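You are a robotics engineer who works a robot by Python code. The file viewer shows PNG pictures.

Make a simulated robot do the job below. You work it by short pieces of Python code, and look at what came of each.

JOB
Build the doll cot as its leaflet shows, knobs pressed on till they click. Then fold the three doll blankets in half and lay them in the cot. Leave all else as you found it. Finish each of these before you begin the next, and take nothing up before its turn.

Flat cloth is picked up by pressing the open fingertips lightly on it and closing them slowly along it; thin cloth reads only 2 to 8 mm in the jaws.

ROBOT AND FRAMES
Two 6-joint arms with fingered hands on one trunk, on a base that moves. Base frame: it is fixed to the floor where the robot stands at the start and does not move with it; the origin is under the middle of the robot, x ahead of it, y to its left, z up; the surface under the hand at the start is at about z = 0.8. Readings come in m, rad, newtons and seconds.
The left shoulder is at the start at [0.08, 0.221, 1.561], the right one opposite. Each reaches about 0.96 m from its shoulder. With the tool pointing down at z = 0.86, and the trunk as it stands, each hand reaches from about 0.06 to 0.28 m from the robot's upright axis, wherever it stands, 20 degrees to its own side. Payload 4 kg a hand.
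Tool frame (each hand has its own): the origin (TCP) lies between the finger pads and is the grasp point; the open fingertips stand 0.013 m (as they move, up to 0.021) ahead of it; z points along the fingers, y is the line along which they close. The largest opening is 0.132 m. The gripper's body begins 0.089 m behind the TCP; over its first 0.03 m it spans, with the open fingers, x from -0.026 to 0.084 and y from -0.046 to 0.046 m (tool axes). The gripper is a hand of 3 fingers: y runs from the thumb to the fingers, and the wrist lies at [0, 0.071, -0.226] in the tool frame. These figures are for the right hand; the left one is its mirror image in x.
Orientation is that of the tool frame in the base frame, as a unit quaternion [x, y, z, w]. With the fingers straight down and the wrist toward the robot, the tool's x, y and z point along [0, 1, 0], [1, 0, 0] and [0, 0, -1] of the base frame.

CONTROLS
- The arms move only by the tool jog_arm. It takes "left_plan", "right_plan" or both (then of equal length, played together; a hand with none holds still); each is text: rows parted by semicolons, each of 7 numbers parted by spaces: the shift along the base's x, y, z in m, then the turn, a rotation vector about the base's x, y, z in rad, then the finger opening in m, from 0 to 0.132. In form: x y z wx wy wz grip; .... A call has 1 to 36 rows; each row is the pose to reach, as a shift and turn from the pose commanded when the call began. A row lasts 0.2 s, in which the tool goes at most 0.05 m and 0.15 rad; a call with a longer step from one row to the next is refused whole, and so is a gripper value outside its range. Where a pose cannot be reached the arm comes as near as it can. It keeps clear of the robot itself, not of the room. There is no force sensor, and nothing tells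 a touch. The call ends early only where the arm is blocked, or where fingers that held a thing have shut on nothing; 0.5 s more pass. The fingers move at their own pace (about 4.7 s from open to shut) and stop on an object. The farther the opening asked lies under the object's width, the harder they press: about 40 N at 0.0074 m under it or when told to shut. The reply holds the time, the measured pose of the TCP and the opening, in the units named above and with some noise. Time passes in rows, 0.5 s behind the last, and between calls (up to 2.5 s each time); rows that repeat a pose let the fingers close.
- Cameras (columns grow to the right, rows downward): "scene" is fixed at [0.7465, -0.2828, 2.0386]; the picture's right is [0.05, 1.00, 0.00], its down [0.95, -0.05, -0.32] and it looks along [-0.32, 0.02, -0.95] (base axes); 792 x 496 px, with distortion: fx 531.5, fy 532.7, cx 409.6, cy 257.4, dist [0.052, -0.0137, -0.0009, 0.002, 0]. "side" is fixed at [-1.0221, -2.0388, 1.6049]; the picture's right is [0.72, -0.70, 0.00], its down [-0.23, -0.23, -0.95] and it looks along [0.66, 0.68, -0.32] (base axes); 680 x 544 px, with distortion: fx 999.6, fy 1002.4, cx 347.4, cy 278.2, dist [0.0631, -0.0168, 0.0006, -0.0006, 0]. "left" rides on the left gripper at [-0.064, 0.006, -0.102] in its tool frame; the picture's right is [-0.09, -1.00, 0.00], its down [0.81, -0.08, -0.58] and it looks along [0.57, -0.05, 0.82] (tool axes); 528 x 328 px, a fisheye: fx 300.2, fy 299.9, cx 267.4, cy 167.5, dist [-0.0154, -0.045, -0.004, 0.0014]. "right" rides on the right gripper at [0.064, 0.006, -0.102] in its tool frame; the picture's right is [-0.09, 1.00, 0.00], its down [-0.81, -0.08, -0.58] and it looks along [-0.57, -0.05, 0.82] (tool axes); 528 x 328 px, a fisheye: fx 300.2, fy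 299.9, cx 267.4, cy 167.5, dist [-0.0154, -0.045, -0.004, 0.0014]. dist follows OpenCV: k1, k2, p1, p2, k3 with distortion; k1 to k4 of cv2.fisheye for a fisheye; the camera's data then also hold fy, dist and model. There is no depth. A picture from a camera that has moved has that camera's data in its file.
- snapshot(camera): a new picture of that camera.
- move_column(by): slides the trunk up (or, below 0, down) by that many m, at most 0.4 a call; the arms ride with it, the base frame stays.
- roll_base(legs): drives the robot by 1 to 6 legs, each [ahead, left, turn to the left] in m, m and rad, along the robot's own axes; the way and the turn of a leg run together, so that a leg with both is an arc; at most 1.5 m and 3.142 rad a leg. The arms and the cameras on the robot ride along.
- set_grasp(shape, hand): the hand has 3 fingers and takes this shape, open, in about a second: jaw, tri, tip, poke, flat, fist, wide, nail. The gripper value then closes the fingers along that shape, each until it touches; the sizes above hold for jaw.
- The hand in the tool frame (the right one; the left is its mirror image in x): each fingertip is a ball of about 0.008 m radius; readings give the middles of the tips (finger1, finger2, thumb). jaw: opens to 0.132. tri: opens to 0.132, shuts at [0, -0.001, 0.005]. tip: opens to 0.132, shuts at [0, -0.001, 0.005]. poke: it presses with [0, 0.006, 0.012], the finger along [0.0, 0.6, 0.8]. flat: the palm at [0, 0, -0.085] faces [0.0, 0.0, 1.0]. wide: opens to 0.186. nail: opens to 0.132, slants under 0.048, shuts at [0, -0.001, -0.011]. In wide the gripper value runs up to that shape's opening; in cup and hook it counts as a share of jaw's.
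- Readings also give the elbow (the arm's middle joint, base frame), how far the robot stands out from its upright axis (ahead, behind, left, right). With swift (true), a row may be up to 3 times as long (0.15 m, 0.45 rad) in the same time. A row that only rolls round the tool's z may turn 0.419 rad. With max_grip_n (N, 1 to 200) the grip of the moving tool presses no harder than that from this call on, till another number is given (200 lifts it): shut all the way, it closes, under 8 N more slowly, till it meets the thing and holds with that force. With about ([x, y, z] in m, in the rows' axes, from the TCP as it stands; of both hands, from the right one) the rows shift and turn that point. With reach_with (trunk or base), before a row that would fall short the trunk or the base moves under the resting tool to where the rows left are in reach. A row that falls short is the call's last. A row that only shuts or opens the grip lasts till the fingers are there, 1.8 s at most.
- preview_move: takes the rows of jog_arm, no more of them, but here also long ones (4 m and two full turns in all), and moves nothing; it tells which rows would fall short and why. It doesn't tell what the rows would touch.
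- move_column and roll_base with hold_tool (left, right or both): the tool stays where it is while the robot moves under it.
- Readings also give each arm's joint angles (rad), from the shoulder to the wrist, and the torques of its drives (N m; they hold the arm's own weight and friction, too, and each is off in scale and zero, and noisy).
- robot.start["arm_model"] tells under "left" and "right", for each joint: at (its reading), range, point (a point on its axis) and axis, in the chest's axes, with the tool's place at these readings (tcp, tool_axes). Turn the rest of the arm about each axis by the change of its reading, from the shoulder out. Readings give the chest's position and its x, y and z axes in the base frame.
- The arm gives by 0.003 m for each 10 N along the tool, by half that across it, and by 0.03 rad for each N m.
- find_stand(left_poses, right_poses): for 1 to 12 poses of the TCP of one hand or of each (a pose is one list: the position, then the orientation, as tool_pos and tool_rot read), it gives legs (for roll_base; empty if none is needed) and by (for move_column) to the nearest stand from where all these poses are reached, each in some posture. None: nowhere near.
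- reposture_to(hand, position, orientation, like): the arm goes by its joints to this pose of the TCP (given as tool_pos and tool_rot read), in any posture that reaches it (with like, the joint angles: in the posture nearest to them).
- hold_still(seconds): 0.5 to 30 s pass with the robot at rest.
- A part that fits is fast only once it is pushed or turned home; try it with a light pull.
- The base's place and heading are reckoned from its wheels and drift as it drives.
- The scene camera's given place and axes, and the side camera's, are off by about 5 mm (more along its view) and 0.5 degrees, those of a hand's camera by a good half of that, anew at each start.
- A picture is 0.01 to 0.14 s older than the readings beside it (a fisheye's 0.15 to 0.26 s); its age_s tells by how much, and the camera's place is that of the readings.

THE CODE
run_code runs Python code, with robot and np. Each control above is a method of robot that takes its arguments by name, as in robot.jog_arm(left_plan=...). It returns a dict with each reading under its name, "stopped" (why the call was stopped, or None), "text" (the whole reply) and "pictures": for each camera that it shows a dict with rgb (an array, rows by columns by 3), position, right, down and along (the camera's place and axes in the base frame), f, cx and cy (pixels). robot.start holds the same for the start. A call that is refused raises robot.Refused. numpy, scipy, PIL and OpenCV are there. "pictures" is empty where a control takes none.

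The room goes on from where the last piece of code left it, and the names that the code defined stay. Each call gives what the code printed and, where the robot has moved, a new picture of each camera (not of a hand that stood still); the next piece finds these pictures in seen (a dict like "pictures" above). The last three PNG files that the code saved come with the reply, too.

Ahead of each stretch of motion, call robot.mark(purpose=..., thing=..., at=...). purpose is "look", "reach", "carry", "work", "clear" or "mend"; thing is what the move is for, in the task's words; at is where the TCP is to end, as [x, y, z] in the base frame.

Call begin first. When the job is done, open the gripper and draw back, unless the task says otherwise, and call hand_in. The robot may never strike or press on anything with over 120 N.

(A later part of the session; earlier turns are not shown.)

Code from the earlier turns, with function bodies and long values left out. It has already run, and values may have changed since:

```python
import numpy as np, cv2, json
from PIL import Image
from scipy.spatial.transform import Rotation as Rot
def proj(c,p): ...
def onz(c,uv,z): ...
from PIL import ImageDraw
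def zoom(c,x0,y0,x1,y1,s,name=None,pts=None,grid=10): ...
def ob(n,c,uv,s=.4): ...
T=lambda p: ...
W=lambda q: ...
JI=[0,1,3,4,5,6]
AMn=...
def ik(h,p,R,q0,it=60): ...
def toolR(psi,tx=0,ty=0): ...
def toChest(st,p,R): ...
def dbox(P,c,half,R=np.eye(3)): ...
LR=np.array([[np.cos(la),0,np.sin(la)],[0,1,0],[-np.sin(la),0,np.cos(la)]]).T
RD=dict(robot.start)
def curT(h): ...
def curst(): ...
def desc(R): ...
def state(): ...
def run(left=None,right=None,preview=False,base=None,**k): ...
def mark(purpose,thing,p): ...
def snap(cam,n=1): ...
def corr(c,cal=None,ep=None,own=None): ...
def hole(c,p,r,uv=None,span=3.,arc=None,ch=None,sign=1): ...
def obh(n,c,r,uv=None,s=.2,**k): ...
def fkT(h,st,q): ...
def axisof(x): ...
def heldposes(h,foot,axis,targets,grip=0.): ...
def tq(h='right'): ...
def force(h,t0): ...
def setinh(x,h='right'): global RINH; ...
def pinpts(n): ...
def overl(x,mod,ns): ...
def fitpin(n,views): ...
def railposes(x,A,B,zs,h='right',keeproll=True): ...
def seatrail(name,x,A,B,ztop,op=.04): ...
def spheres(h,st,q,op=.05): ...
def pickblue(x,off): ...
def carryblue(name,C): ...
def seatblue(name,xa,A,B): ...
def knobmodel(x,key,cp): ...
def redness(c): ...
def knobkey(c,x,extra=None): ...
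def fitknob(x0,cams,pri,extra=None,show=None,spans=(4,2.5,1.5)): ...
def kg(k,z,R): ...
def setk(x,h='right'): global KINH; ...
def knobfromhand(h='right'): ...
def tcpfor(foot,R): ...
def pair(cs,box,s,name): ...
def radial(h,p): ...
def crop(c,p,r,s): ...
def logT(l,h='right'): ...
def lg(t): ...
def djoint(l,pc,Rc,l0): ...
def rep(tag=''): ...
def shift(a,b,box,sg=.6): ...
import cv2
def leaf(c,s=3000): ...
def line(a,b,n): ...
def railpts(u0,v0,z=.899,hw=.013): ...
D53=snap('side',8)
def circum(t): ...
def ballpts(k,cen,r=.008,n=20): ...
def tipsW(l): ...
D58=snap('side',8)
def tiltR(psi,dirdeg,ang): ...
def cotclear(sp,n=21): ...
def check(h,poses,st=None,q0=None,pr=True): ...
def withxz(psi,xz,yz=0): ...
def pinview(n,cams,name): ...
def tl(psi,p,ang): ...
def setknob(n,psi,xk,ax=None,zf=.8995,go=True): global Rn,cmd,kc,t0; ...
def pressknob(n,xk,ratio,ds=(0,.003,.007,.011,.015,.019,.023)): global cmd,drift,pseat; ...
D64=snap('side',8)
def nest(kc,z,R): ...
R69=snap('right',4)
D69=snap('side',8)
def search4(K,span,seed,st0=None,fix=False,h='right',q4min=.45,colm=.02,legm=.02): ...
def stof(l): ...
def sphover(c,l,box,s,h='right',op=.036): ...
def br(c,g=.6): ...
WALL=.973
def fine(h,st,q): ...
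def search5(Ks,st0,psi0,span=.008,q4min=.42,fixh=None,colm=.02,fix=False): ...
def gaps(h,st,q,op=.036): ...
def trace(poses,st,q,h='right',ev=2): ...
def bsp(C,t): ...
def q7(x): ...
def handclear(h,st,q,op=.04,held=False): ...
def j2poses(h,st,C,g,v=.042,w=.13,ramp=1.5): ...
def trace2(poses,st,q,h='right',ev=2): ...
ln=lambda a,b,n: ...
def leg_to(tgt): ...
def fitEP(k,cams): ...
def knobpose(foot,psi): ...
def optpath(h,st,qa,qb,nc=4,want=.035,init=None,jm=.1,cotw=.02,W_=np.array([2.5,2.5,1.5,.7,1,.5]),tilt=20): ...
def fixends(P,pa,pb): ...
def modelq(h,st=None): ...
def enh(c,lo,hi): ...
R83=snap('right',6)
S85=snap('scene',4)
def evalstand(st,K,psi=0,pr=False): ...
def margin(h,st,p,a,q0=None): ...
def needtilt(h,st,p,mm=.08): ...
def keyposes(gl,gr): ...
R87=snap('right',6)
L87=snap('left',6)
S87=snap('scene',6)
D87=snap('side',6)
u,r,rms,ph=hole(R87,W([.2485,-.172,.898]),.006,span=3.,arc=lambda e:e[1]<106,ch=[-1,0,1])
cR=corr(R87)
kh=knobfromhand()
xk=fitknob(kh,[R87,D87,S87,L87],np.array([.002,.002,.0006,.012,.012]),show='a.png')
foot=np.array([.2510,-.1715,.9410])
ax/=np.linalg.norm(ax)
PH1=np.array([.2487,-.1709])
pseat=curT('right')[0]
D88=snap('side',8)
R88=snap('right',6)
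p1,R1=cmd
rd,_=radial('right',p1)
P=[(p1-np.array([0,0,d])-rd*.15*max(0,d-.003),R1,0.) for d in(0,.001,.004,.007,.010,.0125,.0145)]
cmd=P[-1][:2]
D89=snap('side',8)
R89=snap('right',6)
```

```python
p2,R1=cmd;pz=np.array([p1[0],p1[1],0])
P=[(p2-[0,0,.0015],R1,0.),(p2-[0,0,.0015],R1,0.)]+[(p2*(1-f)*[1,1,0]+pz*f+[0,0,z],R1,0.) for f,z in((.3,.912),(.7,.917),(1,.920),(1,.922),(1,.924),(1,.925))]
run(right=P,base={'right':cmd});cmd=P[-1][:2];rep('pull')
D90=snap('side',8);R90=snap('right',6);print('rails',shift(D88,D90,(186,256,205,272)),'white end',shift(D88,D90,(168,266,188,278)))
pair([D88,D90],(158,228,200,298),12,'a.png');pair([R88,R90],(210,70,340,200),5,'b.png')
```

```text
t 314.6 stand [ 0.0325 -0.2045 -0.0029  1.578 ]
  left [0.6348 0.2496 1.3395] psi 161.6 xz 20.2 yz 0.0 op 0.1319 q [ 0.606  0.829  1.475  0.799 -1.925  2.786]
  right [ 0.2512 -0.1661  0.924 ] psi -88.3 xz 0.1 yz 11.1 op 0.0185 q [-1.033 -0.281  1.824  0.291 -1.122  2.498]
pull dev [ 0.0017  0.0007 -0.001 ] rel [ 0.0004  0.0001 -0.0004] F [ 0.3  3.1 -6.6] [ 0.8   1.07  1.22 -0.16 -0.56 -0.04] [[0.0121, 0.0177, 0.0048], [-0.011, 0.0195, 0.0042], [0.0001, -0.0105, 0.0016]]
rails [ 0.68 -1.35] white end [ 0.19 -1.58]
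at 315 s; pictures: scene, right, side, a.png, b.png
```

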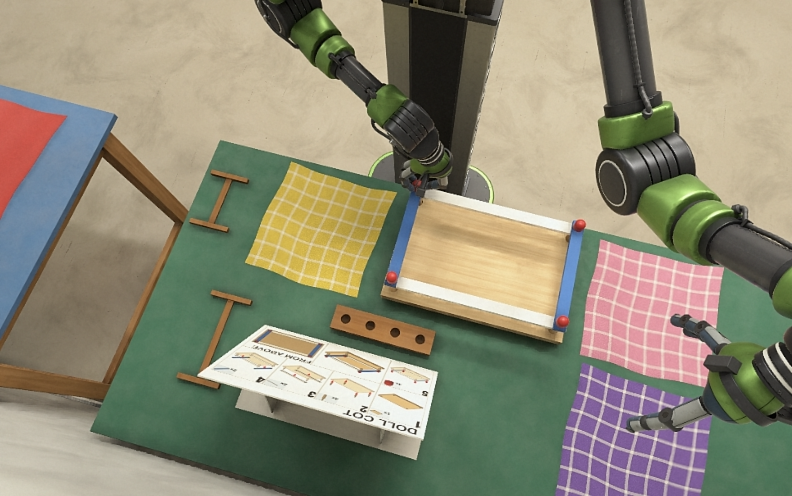

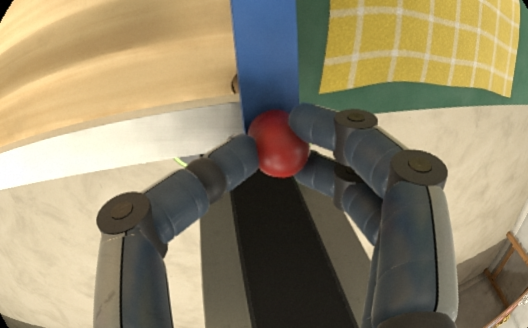

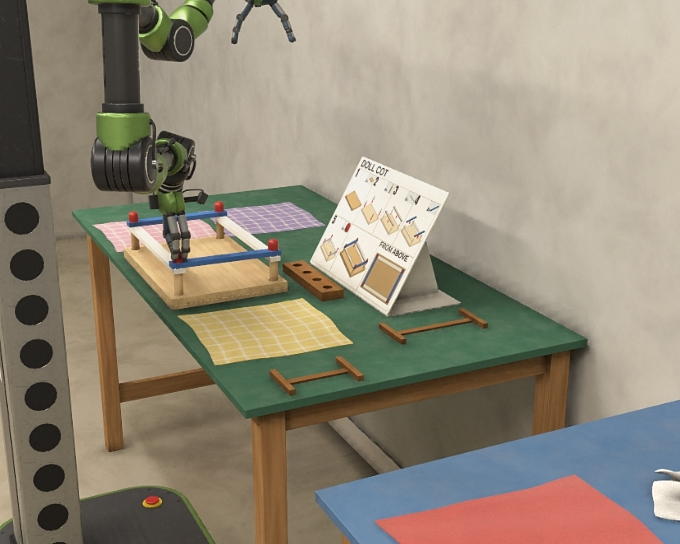

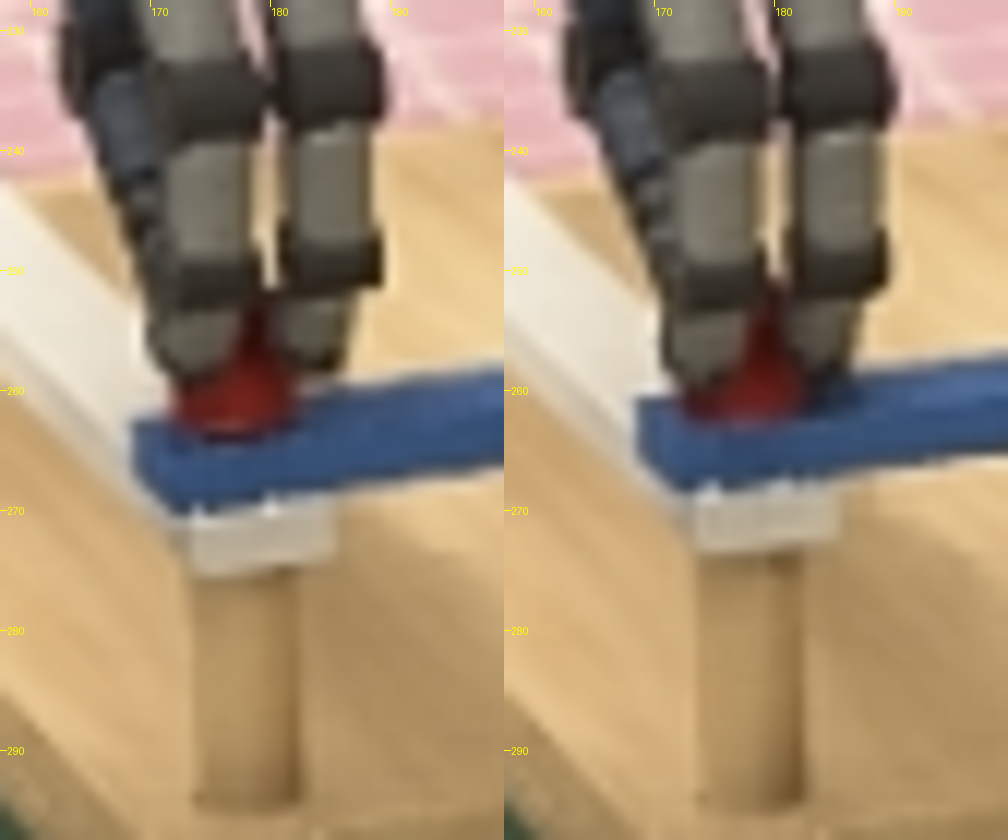

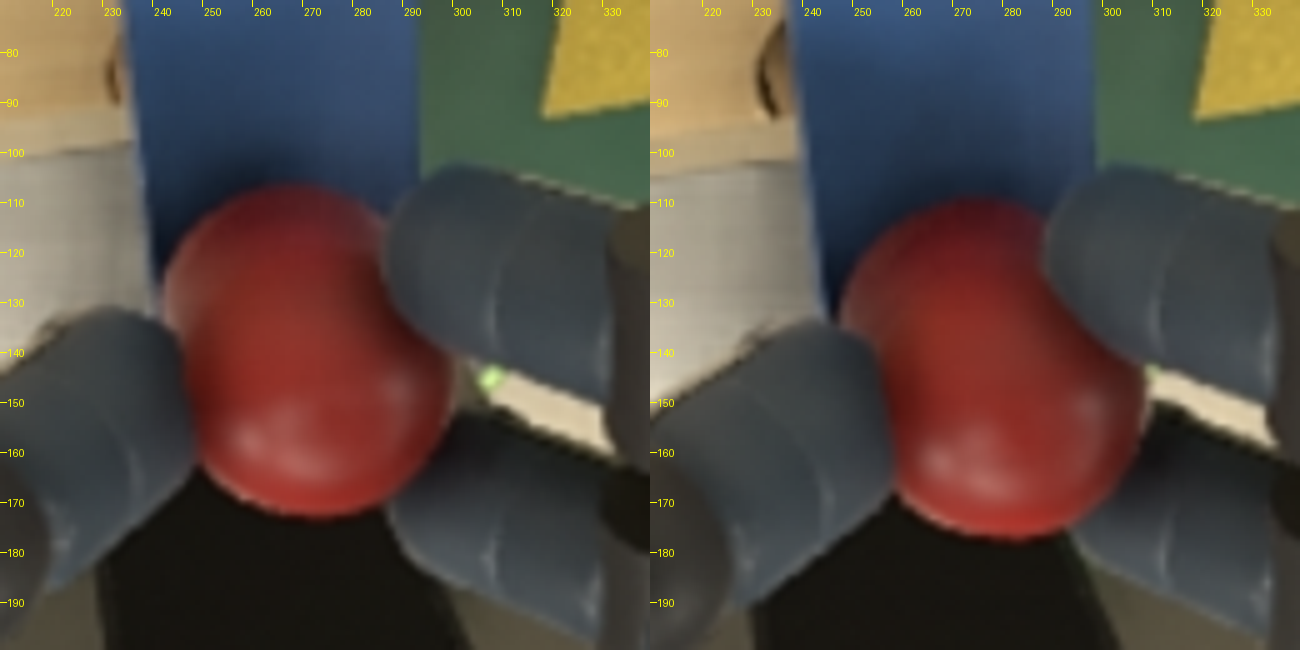

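```python
p2,R1=cmd
mark('clear','knob',[p2[0],p2[1],.962])
P=[(np.r_[p2[:2],z],R1,0.) for z in(.922,.919,.9185)]+[(np.r_[p2[:2],.9205],R1,.040)]+[(np.r_[p2[:2],z],R1,.046) for z in(.932,.950,.962)]
run(right=P,base={'right':cmd})
D91=snap('side',10);R91=snap('right',6);S91=snap('scene',10);L91=snap('left',6);print('white end',shift(D87,D91,(168,268,188,278)))
ims=[zoom(corr(D91),x-16,y-16,x+16,y+24,11) for x,y in((177,259),(272,245),(133,217),(219,206))]
o=Image.new('RGB',(352*4,440))
for i,im in enumerate(ims): o.paste(im,(352*i,0))
o.save('a.png')
for nm,k in(('H1',(.2485,-.171)),('H2',(.479,-.170)),('H3',(.248,.2106)),('H4',(.479,.2107))):
    x=fitknob(np.r_[W([k[0],k[1],.898]),0,0],[D91,S91],np.array([.002,.002,.002,.0005,.0005]));print(nm,T(x[:3]).round(4))
pair([R69,R83,R91],(220,55,310,150),6,'b.png')
```

```text
t 316.5 stand [ 0.0324 -0.2051 -0.003   1.5781]
  left [0.6346 0.2493 1.3393] psi 161.6 xz 20.2 yz 0.0 op 0.1319 q [ 0.607  0.827  1.475  0.799 -1.925  2.786]
  right [ 0.2508 -0.167   0.9615] psi -88.3 xz 0.1 yz 11.2 op 0.0445 q [-1.035 -0.291  1.941  0.278 -1.225  2.531]
white end [-0.06  0.07]
fit [ 0.1847 -0.2386  0.899   0.     -0.    ] sd [0.0004 0.0004 0.0003 0.0005 0.0005] med res 0.34 91
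H1 [ 0.2496 -0.1695  0.899 ]
fit [ 0.403  -0.311   0.8996 -0.     -0.    ] sd [0.0002 0.0003 0.0003 0.0005 0.0005] med res 0.33 121
H2 [ 0.4796 -0.1707  0.8996]
fit [ 0.3025  0.1238  0.8996 -0.     -0.    ] sd [0.0002 0.0003 0.0003 0.0005 0.0005] med res 0.43 121
H3 [0.2492 0.2115 0.8996]
fit [ 0.5205  0.0514  0.8994  0.     -0.    ] sd [0.0002 0.0002 0.0003 0.0005 0.0005] med res 0.23 121
H4 [0.4789 0.2103 0.8994]
at 316 s; pictures: scene, right, side, a.png, b.png
```

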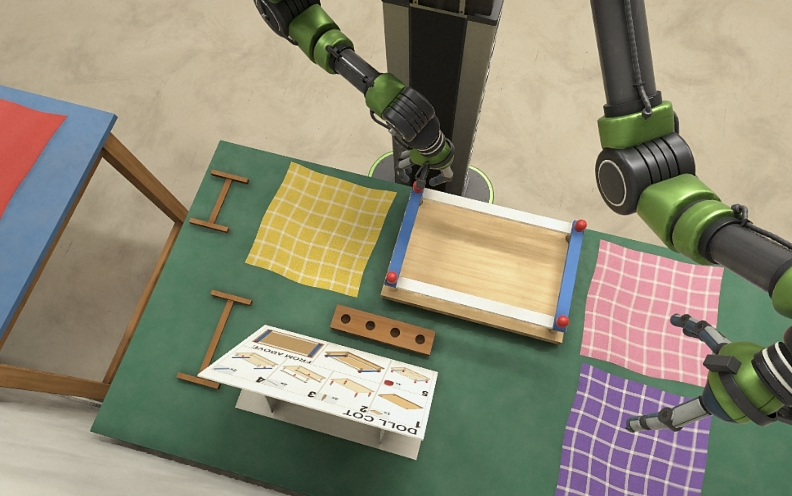

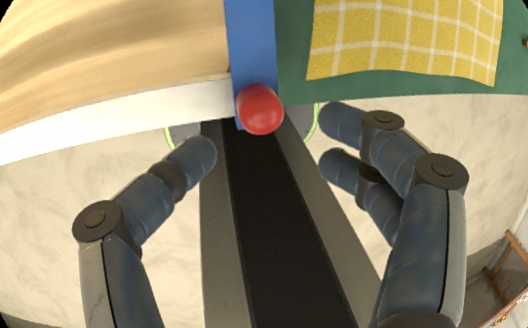

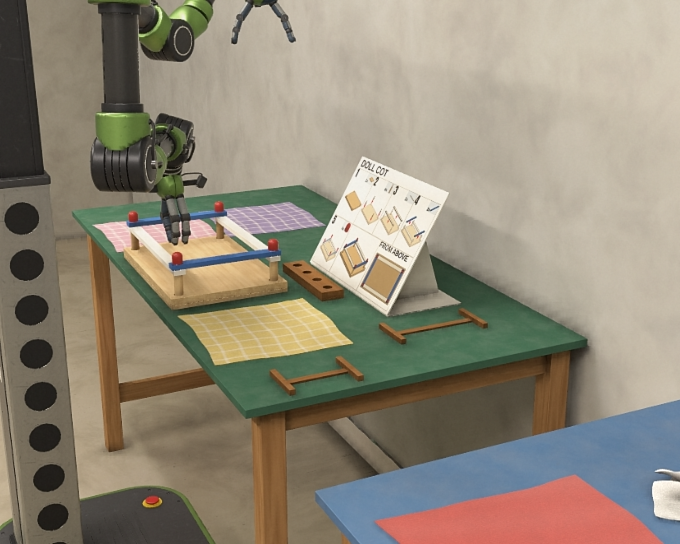

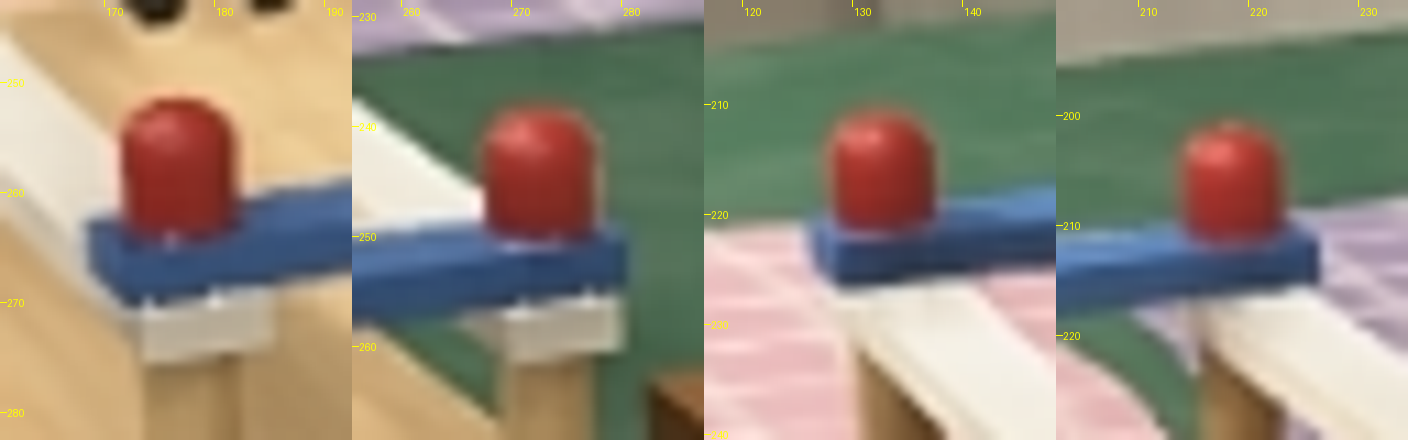

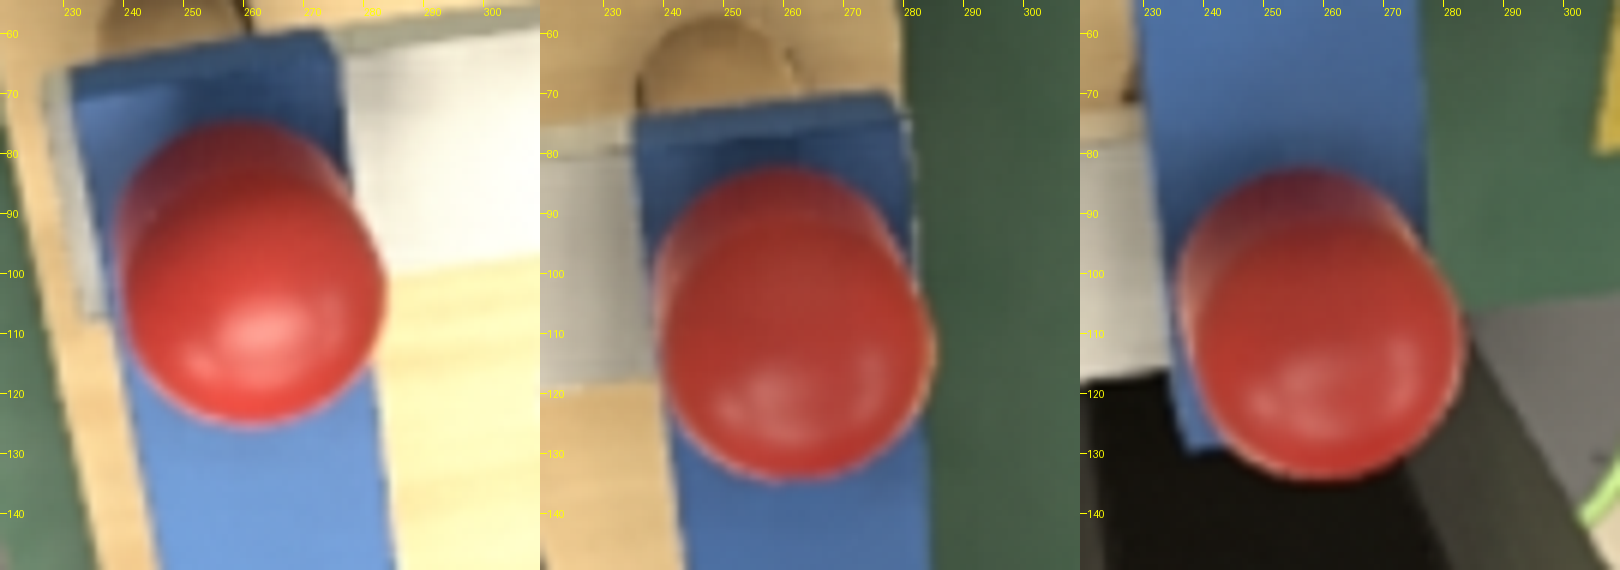

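```python
ds=sorted([k for k in globals() if k[0]=='D' and k[1:].isdigit() and 50<=int(k[1:])<=69],key=lambda k:int(k[1:]));print(ds)
def strip(ks,x,y):
    o=Image.new('RGB',(24*8*min(len(ks),8),34*8*((len(ks)+7)//8)))
    for i,k in enumerate(ks):
        im=zoom(globals()[k],x-12,y-14,x+12,y+20,8,grid=0);ImageDraw.Draw(im).text((2,2),k,fill=(255,255,0));o.paste(im,(192*(i%8),272*(i//8)))
    return o
strip(ds[-8:],219,206).save('a.png');strip(ds[:-8],133,217).save('b.png')
```

```text
['D50', 'D51', 'D52', 'D53', 'D54', 'D55', 'D56', 'D57', 'D58', 'D59', 'D60', 'D61', 'D62', 'D63', 'D64', 'D65', 'D66', 'D67', 'D68', 'D69']
at 316 s; pictures: a.png, b.png
```

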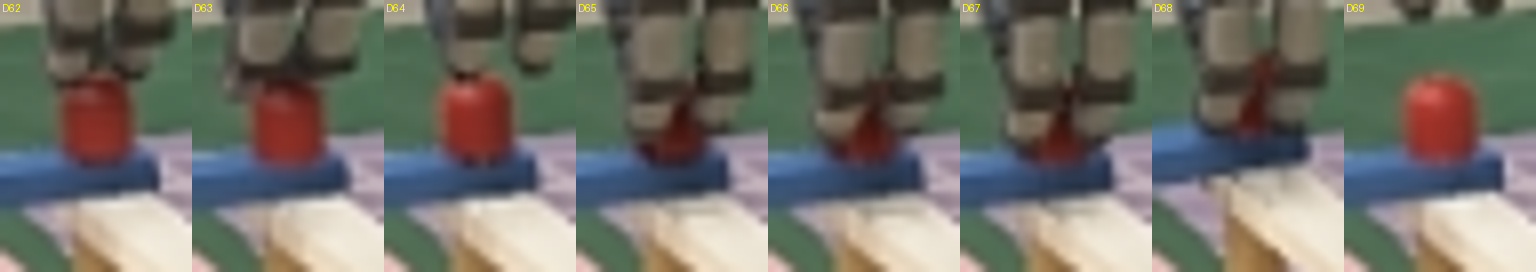

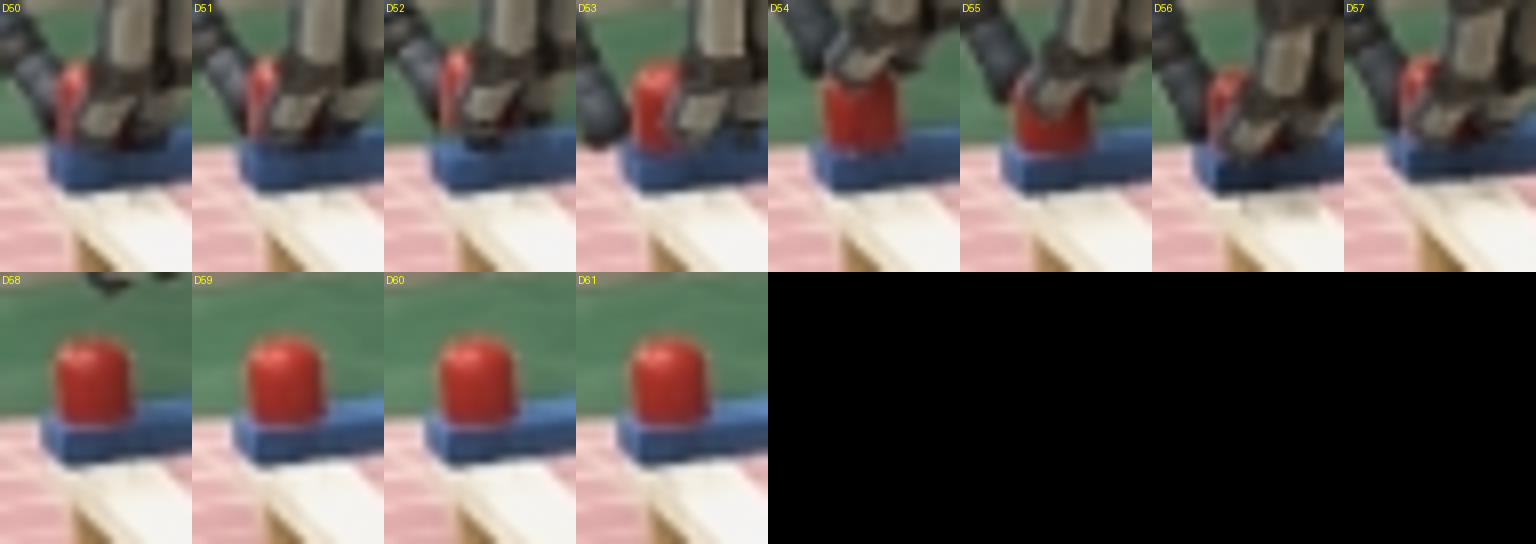

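```python
def topy(c,x0,x1,y0,y1):
    "height of the knob's top edge: half level of the redness, going down"
    g=c['rgb'].astype(float);r=g[...,0]-g[...,1];o=[]
    for x in range(x0,x1+1):
        v=r[y0:y1,x];lo=v[:2].mean();hi=v[-3:].mean();o.append(y1-.5-np.clip((v-lo)/(hi-lo),0,1).sum())
    return np.round(o,2)
for k in('D53','D58','D59','D91'): print(k,topy(globals()[k],129,134,206,215))
for k in('D64','D69','D91'): print(k,topy(globals()[k],216,221,197,206))
for k in('D83','D91'): print(k,topy(globals()[k],270,275,234,243))
print('H1',topy(D91,174,179,247,256))
cD=corr(D91)
for nm,k in(('H1',(.2496,-.1695)),('H2',(.4796,-.1707)),('H3',(.2492,.2115)),('H4',(.4789,.2103))):
    x=np.r_[W([k[0],k[1],.8985]),0,0];E=proj(cD,knobmodel(x,None,cD['position'])[0]);print(nm,E[E[:,1].argmin()].round(2))
print('D53-D58',shift(D58,D53,(126,208,133,220)),'D64-D69',shift(D69,D64,(212,202,226,214)))
```

```text
D53 [210.73 210.38 210.04 209.92 209.75 209.58]
D58 [211.09 210.86 210.7  210.64 210.77 210.94]
D59 [211.09 210.83 210.62 210.53 210.55 210.72]
D91 [211.2  210.89 210.64 210.49 210.51 210.63]
D64 [201.88 201.74 201.44 201.13 201.03 201.27]
D69 [201.39 201.13 201.   200.99 201.11 201.29]
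D91 [201.37 201.1  200.9  200.92 201.09 201.31]
D83 [238.51 238.27 238.18 238.23 238.33 238.51]
D91 [238.48 238.25 238.19 238.23 238.33 238.53]
H1 [251.67 251.34 251.24 251.28 251.45 251.66]
H1 [176.96 251.72]
H2 [272.9  238.85]
H3 [132.85 211.09]
H4 [218.81 201.29]
D53-D58 [ 0.2  -0.86] D64-D69 [-0.57 -0.03]
at 316 s; pictures: none, as the robot has not moved
```

```python
def topview(c,u0,u1,v0,v1,z=.799,res=.0004,pts=None,name=None):
    "table plane seen from above: right is -v, up is +u"
    cc=corr(c);us=np.arange(u1,u0,-res);vs=np.arange(v1,v0,-res);Vv,Uu=np.meshgrid(vs,us)
    E=proj(cc,W(np.c_[Uu.ravel(),Vv.ravel(),np.full(Uu.size,z)])).reshape(Uu.shape+(2,)).astype(np.float32)
    im=Image.fromarray(cv2.remap(c['rgb'],E[...,0],E[...,1],cv2.INTER_CUBIC));d=ImageDraw.Draw(im)
    for u in np.arange(np.ceil(u0/.02)*.02,u1,.02): y=(u1-u)/res;d.line([(0,y),(8,y)],fill=(255,255,0));d.text((10,y-5),'%.2f'%u,fill=(255,255,0))
    for v in np.arange(np.ceil(v0/.02)*.02,v1,.02): x=(v1-v)/res;d.line([(x,0),(x,8)],fill=(255,255,0));d.text((x-12,10),'%.2f'%v,fill=(255,255,0))
    if pts is not None:
        for p in pts: x=(v1-p[1])/res;y=(u1-p[0])/res;d.ellipse([x-3,y-3,x+3,y+3],outline=(255,0,0),fill=(0,255,255))
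    if name: im.save(name)
    return im
topview(S91,.18,.56,-.58,-.20,name='a.png');topview(S84 if 'S84' in globals() else S85,.18,.56,.25,.63,name='b.png');topview(S85,.50,.88,.25,.63,name='c.png')
```

```text
at 316 s; pictures: a.png, b.png, c.png
```

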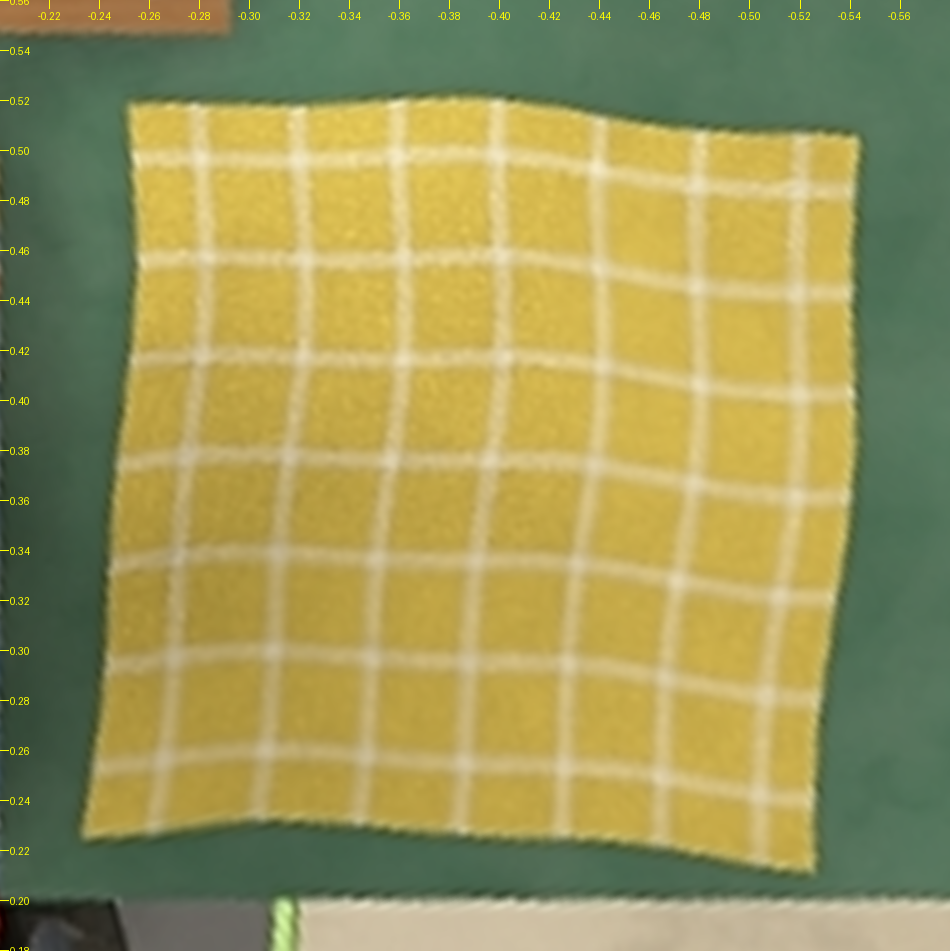

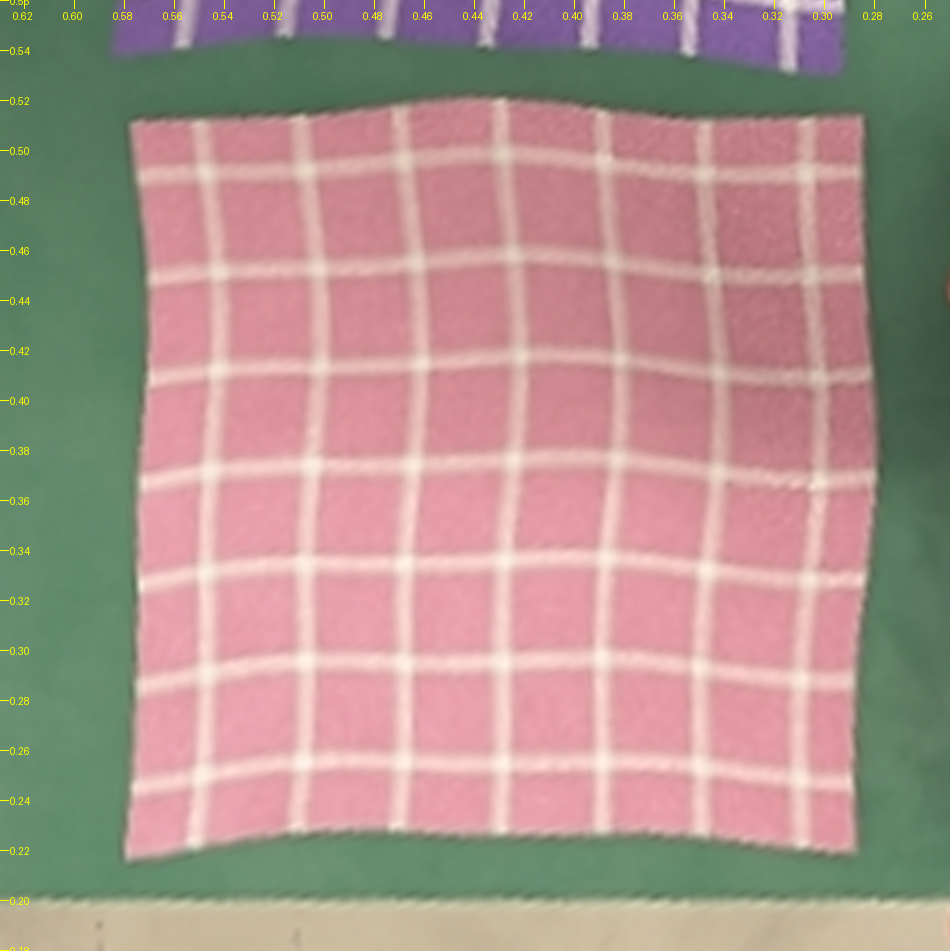

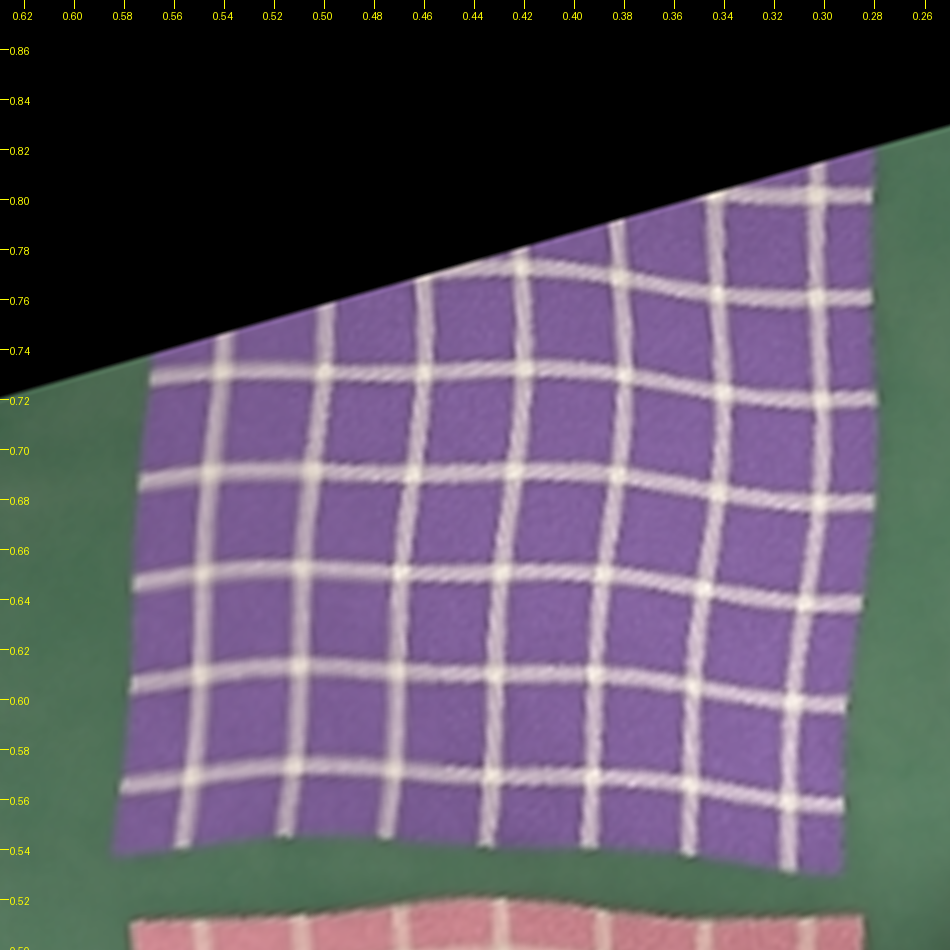

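```python
def handclear(h,st,q,op=None,held=False):
    sp=spheres(h,st,q,OPC if op is None else op);p,R=fkT(h,st,q)
    ex=np.array([np.r_[p+R@[0,0,.012],.016],np.r_[p+R@[-.04*(1 if h=='right' else -1),.01,-.12],.015]])
    s=np.r_[sp,ex];P=s[:,:3];r=s[:,3]
    leaf=dbox(P,np.array([.716,-.23,.932]),np.array([.152,.211,.003]),LR)-r
    return leaf,WALL-P[:,0]-r,framegap(P)-r
def framegap(P):
    "distance to the rails, posts and knobs of the cot"
    d=[dbox(P,np.array([u,.02,.881]),np.array([.0135,.207,.0065])) for u in(.2485,.479)]+[dbox(P,np.array([.364,v,.893]),np.array([.131,.013,.006])) for v in(-.170,.2106)]
    d+=[dbox(P,np.array([u,v,.874]),np.array([.012,.012,.05])) for u in(.2485,.479) for v in(-.170,.2106)]
    return np.min(d,0)
OPC=.09
def resample(h,st,C,g,N,ramp=2.5,v=.042,w=.13):
    t=np.linspace(0,1,200);X=[fkT(h,st,q7(q)) for q in bsp(C,t)]
    ds=[max(np.linalg.norm(b[0]-a[0])/v,Rot.from_matrix(b[1]@a[1].T).magnitude()/w) for a,b in zip(X[:-1],X[1:])];s=np.r_[0,np.cumsum(ds)]
    if N is None: return int(np.ceil(s[-1]+ramp))
    tt=np.arange(N)+.5;vel=np.minimum(1,np.minimum(tt,N-tt)/ramp);u=np.cumsum(vel)/vel.sum()*s[-1]
    return [fkT(h,st,q7(bsp(C,np.interp(x,s,t))))+(g,) for x in u]
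def both(PL,PR,st=None,ev=3,q0=None):
    st=curst() if st is None else st;q=dict(q0) if q0 else {h:modelq(h) for h in('left','right')};n=max(len(PL),len(PR));w=dict(aa=9,frame=9,leaf=9,m=9,e=0)
    for i in range(n):
        sp={};t='%2d'%i
        for h,P in(('left',PL),('right',PR)):
            p,R,g=P[min(i,len(P)-1)];q[h],e=ik(h,*toChest(st,p,R),q[h]);rg=AMn[h]['rg'];m=np.minimum(q[h]-rg[:,0],rg[:,1]-q[h])[JI].min()
            sp[h]=spheres(h,st,q[h],max(g,.005));l,_,c=handclear(h,st,q[h],max(g,.005));c=c[:-2].min()
            t+=' | %s %s m%.2f q4 %.2f fr %.3f'%(p.round(3),desc(R),m,q[h][3],c);w['frame']=min(w['frame'],c);w['leaf']=min(w['leaf'],l.min());w['m']=min(w['m'],m);w['e']=max(w['e'],e)
        A,B=sp['left'],sp['right'];aa=(np.linalg.norm(A[:,None,:3]-B[None,:,:3],axis=2)-A[:,None,3]-B[None,:,3]).min();w['aa']=min(w['aa'],aa)
        if ev and(i%ev==0 or i==n-1): print(t,'aa %.3f'%aa)
    print({k:round(float(v),3) for k,v in w.items()});return q
GY={'left':np.array([.3725,-.275]),'right':np.array([.361,-.506])};RY=toolR(-3,-.7)
st=curst();CC={}
for h in GY:
    qb=margin(h,st,np.r_[GY[h],.85],0)[1];qb,e=ik(h,*toChest(st,np.r_[GY[h],.84],RY),qb);print(h,qb[JI].round(2),e)
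    CC[h]=optpath(h,st,modelq(h),qb,want=.06,cotw=.045,jm=.08,tilt=30)
N=max(resample(h,st,CC[h],.08,None) for h in GY);PL=resample('left',st,CC['left'],.08,N);PR=resample('right',st,CC['right'],.08,N-6)
_=both(PL,PR);run(left=PL,right=PR,preview=True)
```

```text
left [-0.73  0.28  0.91  0.42 -1.74  0.63] 4.352282475409767e-06
right [ 0.26 -0.06  1.33 -0.14 -1.95 -0.21] 9.555372504082369e-07
 0 | [0.636 0.243 1.334] psi 160.6 xz 20.3 yz 0.3 m0.09 q4 1.46 fr 0.380 | [ 0.254 -0.173  0.961] psi -88.0 xz 0.3 yz 12.2 m0.50 q4 1.94 fr 0.029 aa 0.295
 3 | [0.649 0.16  1.267] psi 145.6 xz 21.2 yz 3.9 m0.08 q4 1.39 fr 0.350 | [ 0.295 -0.248  0.948] psi -80.3 xz -0.6 yz 23.9 m0.56 q4 1.89 fr 0.025 aa 0.273
 6 | [0.645 0.062 1.19 ] psi 125.2 xz 21.0 yz 5.9 m0.08 q4 1.32 fr 0.299 | [ 0.331 -0.322  0.926] psi -61.7 xz -7.6 yz 29.1 m0.38 q4 1.79 fr 0.071 aa 0.249
 9 | [ 0.631 -0.025  1.128] psi 103.5 xz 18.5 yz 5.0 m0.09 q4 1.26 fr 0.252 | [ 0.354 -0.378  0.897] psi -42.8 xz -14.0 yz 24.3 m0.25 q4 1.67 fr 0.113 aa 0.258
12 | [ 0.61  -0.101  1.075] psi 82.2 xz 14.2 yz 3.2 m0.10 q4 1.21 fr 0.173 | [ 0.366 -0.425  0.868] psi -27.6 xz -14.8 yz 15.3 m0.16 q4 1.54 fr 0.143 aa 0.243
15 | [ 0.576 -0.171  1.021] psi 60.8 xz 9.4 yz 2.0 m0.12 q4 1.15 fr 0.104 | [ 0.369 -0.469  0.848] psi -14.4 xz -9.6 yz 6.7 m0.10 q4 1.43 fr 0.190 aa 0.194
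18 | [ 0.521 -0.227  0.959] psi 39.2 xz 5.8 yz 1.9 m0.16 q4 1.07 fr 0.059 | [ 0.362 -0.504  0.84 ] psi -3.8 xz -0.8 yz 1.0 m0.06 q4 1.34 fr 0.238 aa 0.179
21 | [ 0.449 -0.262  0.895] psi 17.3 xz 3.0 yz 1.7 m0.21 q4 0.99 fr 0.040 | [ 0.361 -0.506  0.84 ] psi -3.0 xz -0.0 yz 0.7 m0.06 q4 1.33 fr 0.242 aa 0.122
24 | [ 0.378 -0.275  0.844] psi -1.6 xz 0.3 yz 0.8 m0.26 q4 0.91 fr 0.069 | [ 0.361 -0.506  0.84 ] psi -3.0 xz -0.0 yz 0.7 m0.06 q4 1.33 fr 0.242 aa 0.062
25 | [ 0.372 -0.275  0.84 ] psi -3.0 xz -0.0 yz 0.7 m0.27 q4 0.91 fr 0.070 | [ 0.361 -0.506  0.84 ] psi -3.0 xz -0.0 yz 0.7 m0.06 q4 1.33 fr 0.242 aa 0.061
{'aa': 0.061, 'frame': 0.009, 'leaf': 0.113, 'm': 0.06, 'e': 0.0}
every row is in reach
at 316 s; pictures: scene, side
```

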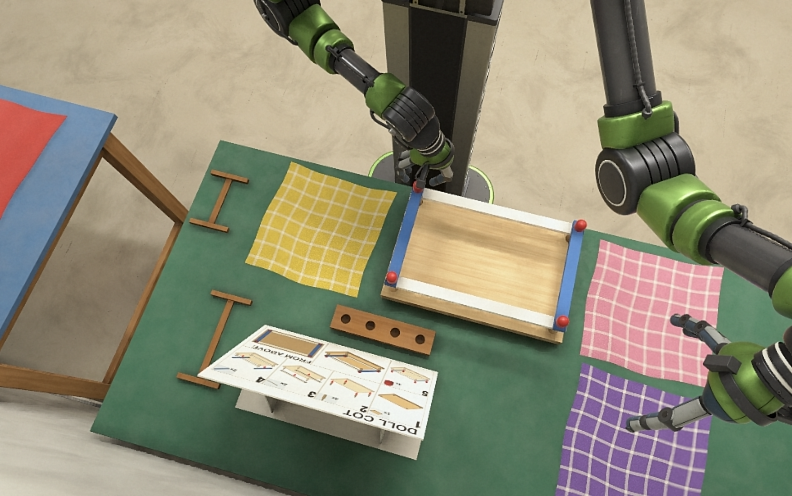

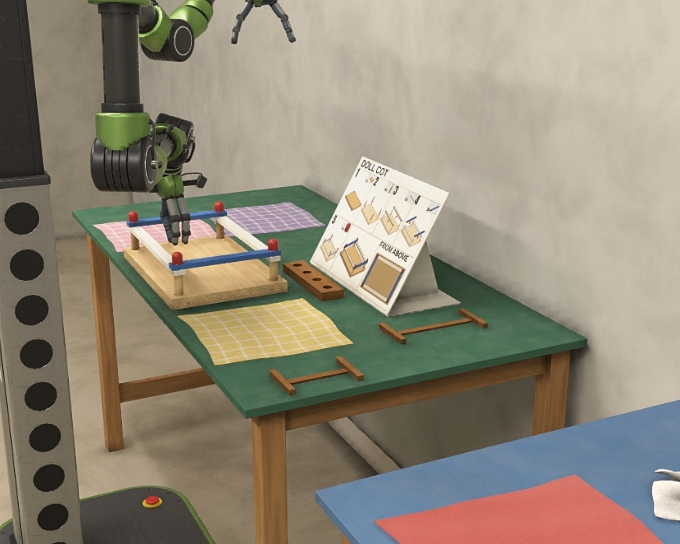

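```python
def bump(P,i0,i1,dz):
    return [(p+[0,0,dz*np.sin(np.pi*np.clip((i-i0)/(i1-i0),0,1))**2],R,g) for i,(p,R,g) in enumerate(P)]
PR2=bump(PR,-2,7,.018);PR2=[(p,R,.046 if i<3 else g) for i,(p,R,g) in enumerate(PR2)];PL2=bump(PL,13,26,.015)
_=both(PL2,PR2,ev=0)
mark('reach','yellow doll blanket',np.r_[GY['right'],.812])
run(left=PL2,right=PR2)
```

```text
{'aa': 0.061, 'frame': 0.026, 'leaf': 0.113, 'm': 0.06, 'e': 0.0}
t 322.9 stand [ 0.0318 -0.2083 -0.003   1.5781]
  left [ 0.372  -0.2773  0.8415] psi -2.9 xz -0.0 yz 0.4 op 0.0808 q [-0.724  0.265  0.939  0.417 -1.758  0.637]
  right [ 0.3611 -0.5059  0.8397] psi -3.0 xz -0.1 yz 0.5 op 0.0808 q [ 0.243 -0.066  1.346 -0.133 -1.955 -0.201]
at 323 s; pictures: scene, right, left, side
```

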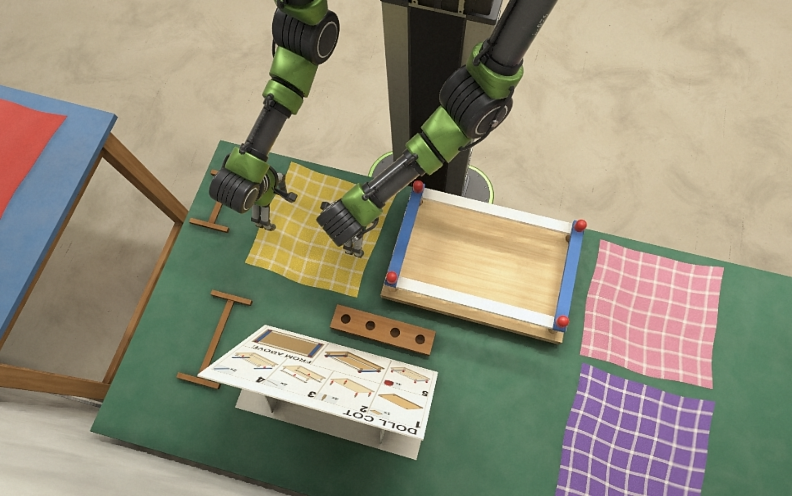

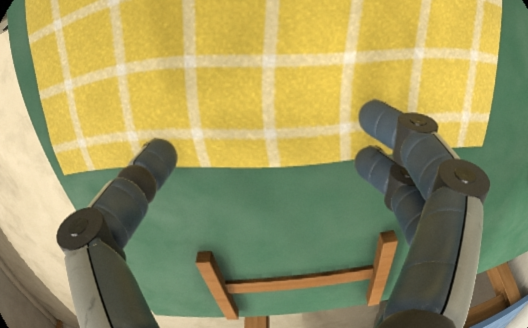

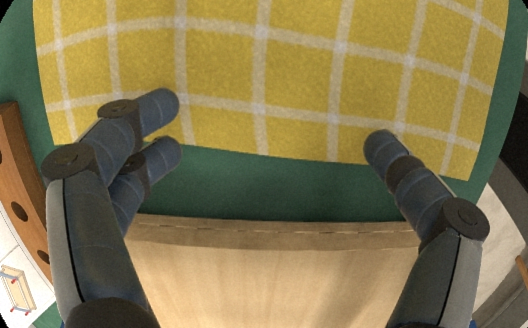

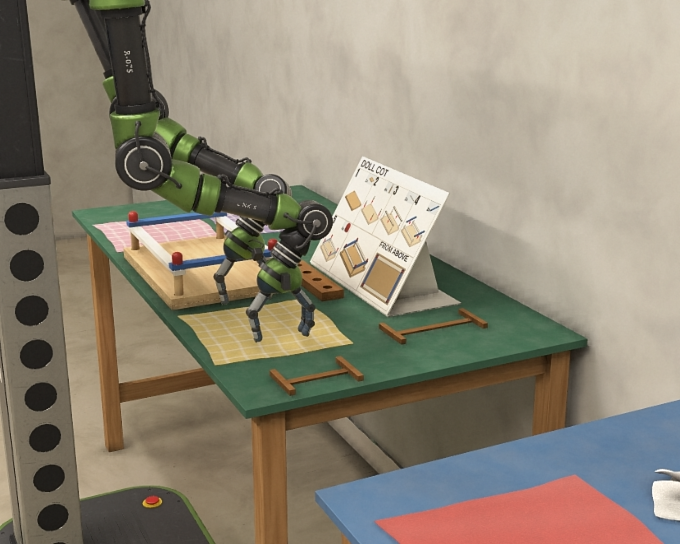

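```python
R92=snap('right',4);L92=snap('left',4)
def tipsT(h):
    p,R=curT(h);return p+np.array(RD[h+'_fingertips'])@R.T
tp=np.r_[tipsT('left'),tipsT('right')];print(tp.round(4))
o=Image.new('RGB',(1300,900))
o.paste(topview(L92,.19,.55,-.44,-.18,pts=tp),(0,0));o.paste(topview(R92,.19,.55,-.60,-.34,pts=tp),(650,0));o.save('a.png')
```

```text
[[ 0.4186 -0.2914  0.8352]
 [ 0.4195 -0.268   0.8363]
 [ 0.3235 -0.2745  0.836 ]
 [ 0.4097 -0.4969  0.8344]
 [ 0.4089 -0.5209  0.8352]
 [ 0.3125 -0.5036  0.8347]]
at 323 s; pictures: a.png
```

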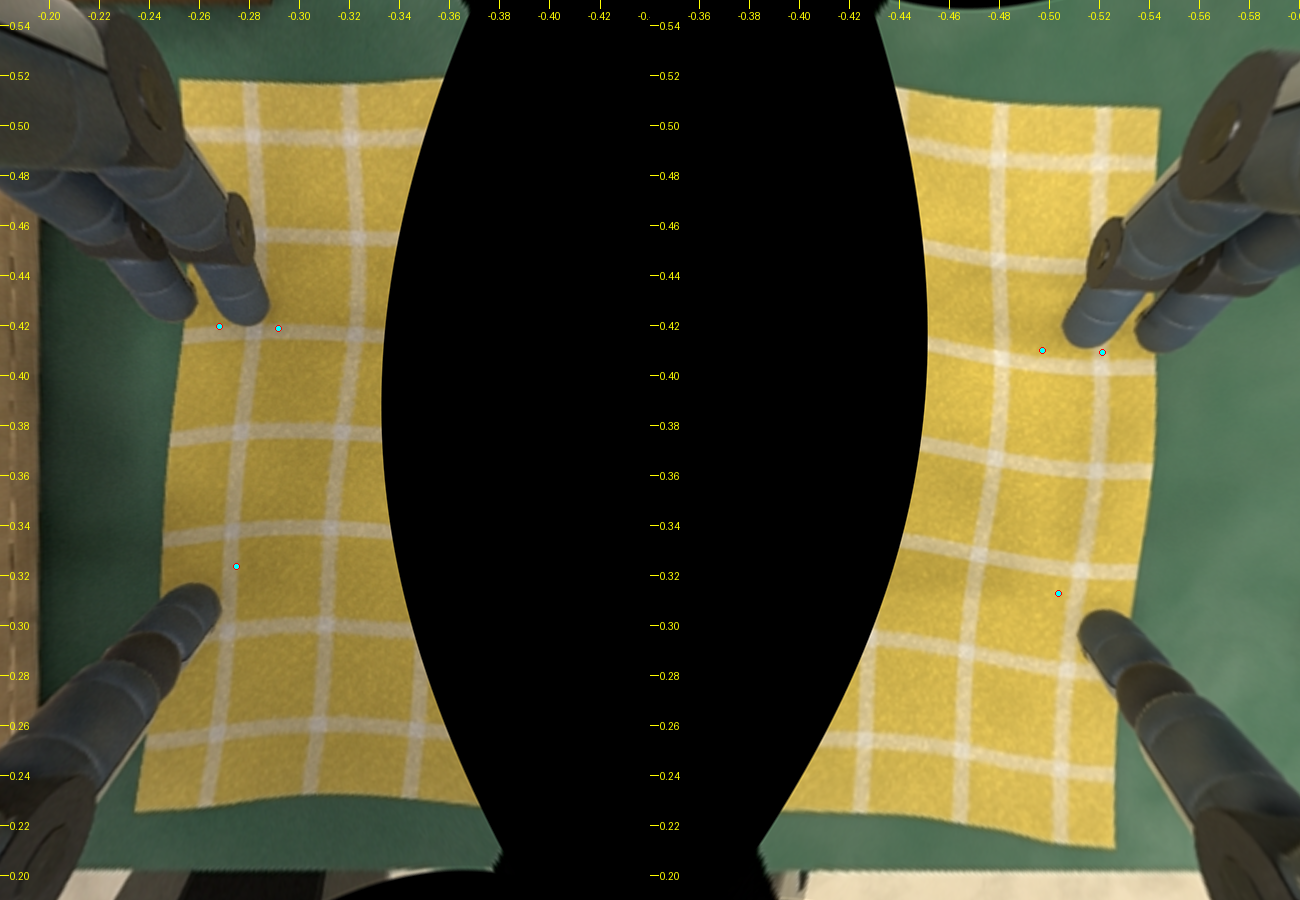

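```python
GY={'left':np.array([.3733,-.2765]),'right':np.array([.3605,-.506])};RY=toolR(-3,-.4)
T0={h:tq(h) for h in GY}
PP={h:[(np.r_[GY[h],z],RY,.08) for z in(.830,.820,.815,.812,.811)] for h in GY}
run(**PP);CMD={h:PP[h][-1][:2] for h in GY}
def rep2():
    for h in('left','right'): print(h,'dev',(curT(h)[0]-CMD[h][0]).round(4),'F',force(h,T0[h]).round(1),'op',RD[h+'_opening'],RD[h+'_fingertips'])
rep2()
```

```text
t 324.3 stand [ 0.0302 -0.2074 -0.0029  1.5785]
  left [ 0.3735 -0.2763  0.8146] psi -2.9 xz -0.0 yz 0.4 op 0.0803 q [-0.721  0.337  0.737  0.408 -1.641  0.581]
  right [ 0.3606 -0.5057  0.8146] psi -3.0 xz -0.1 yz 0.3 op 0.0805 q [ 0.243 -0.031  1.223 -0.131 -1.871 -0.188]
left dev [0.0002 0.0002 0.0036] F [-0.4  1.  11.6] op 0.0803 [[-0.0117, 0.0457, 0.0048], [0.0122, 0.0477, 0.0055], [0.0008, -0.0494, 0.0045]]
right dev [0.0001 0.0003 0.0036] F [-0.2 -0.2  8.6] op 0.0805 [[0.0119, 0.0482, 0.0051], [-0.0124, 0.0485, 0.0049], [-0.0002, -0.0487, 0.0046]]
at 324 s; pictures: scene, right, left, side
```

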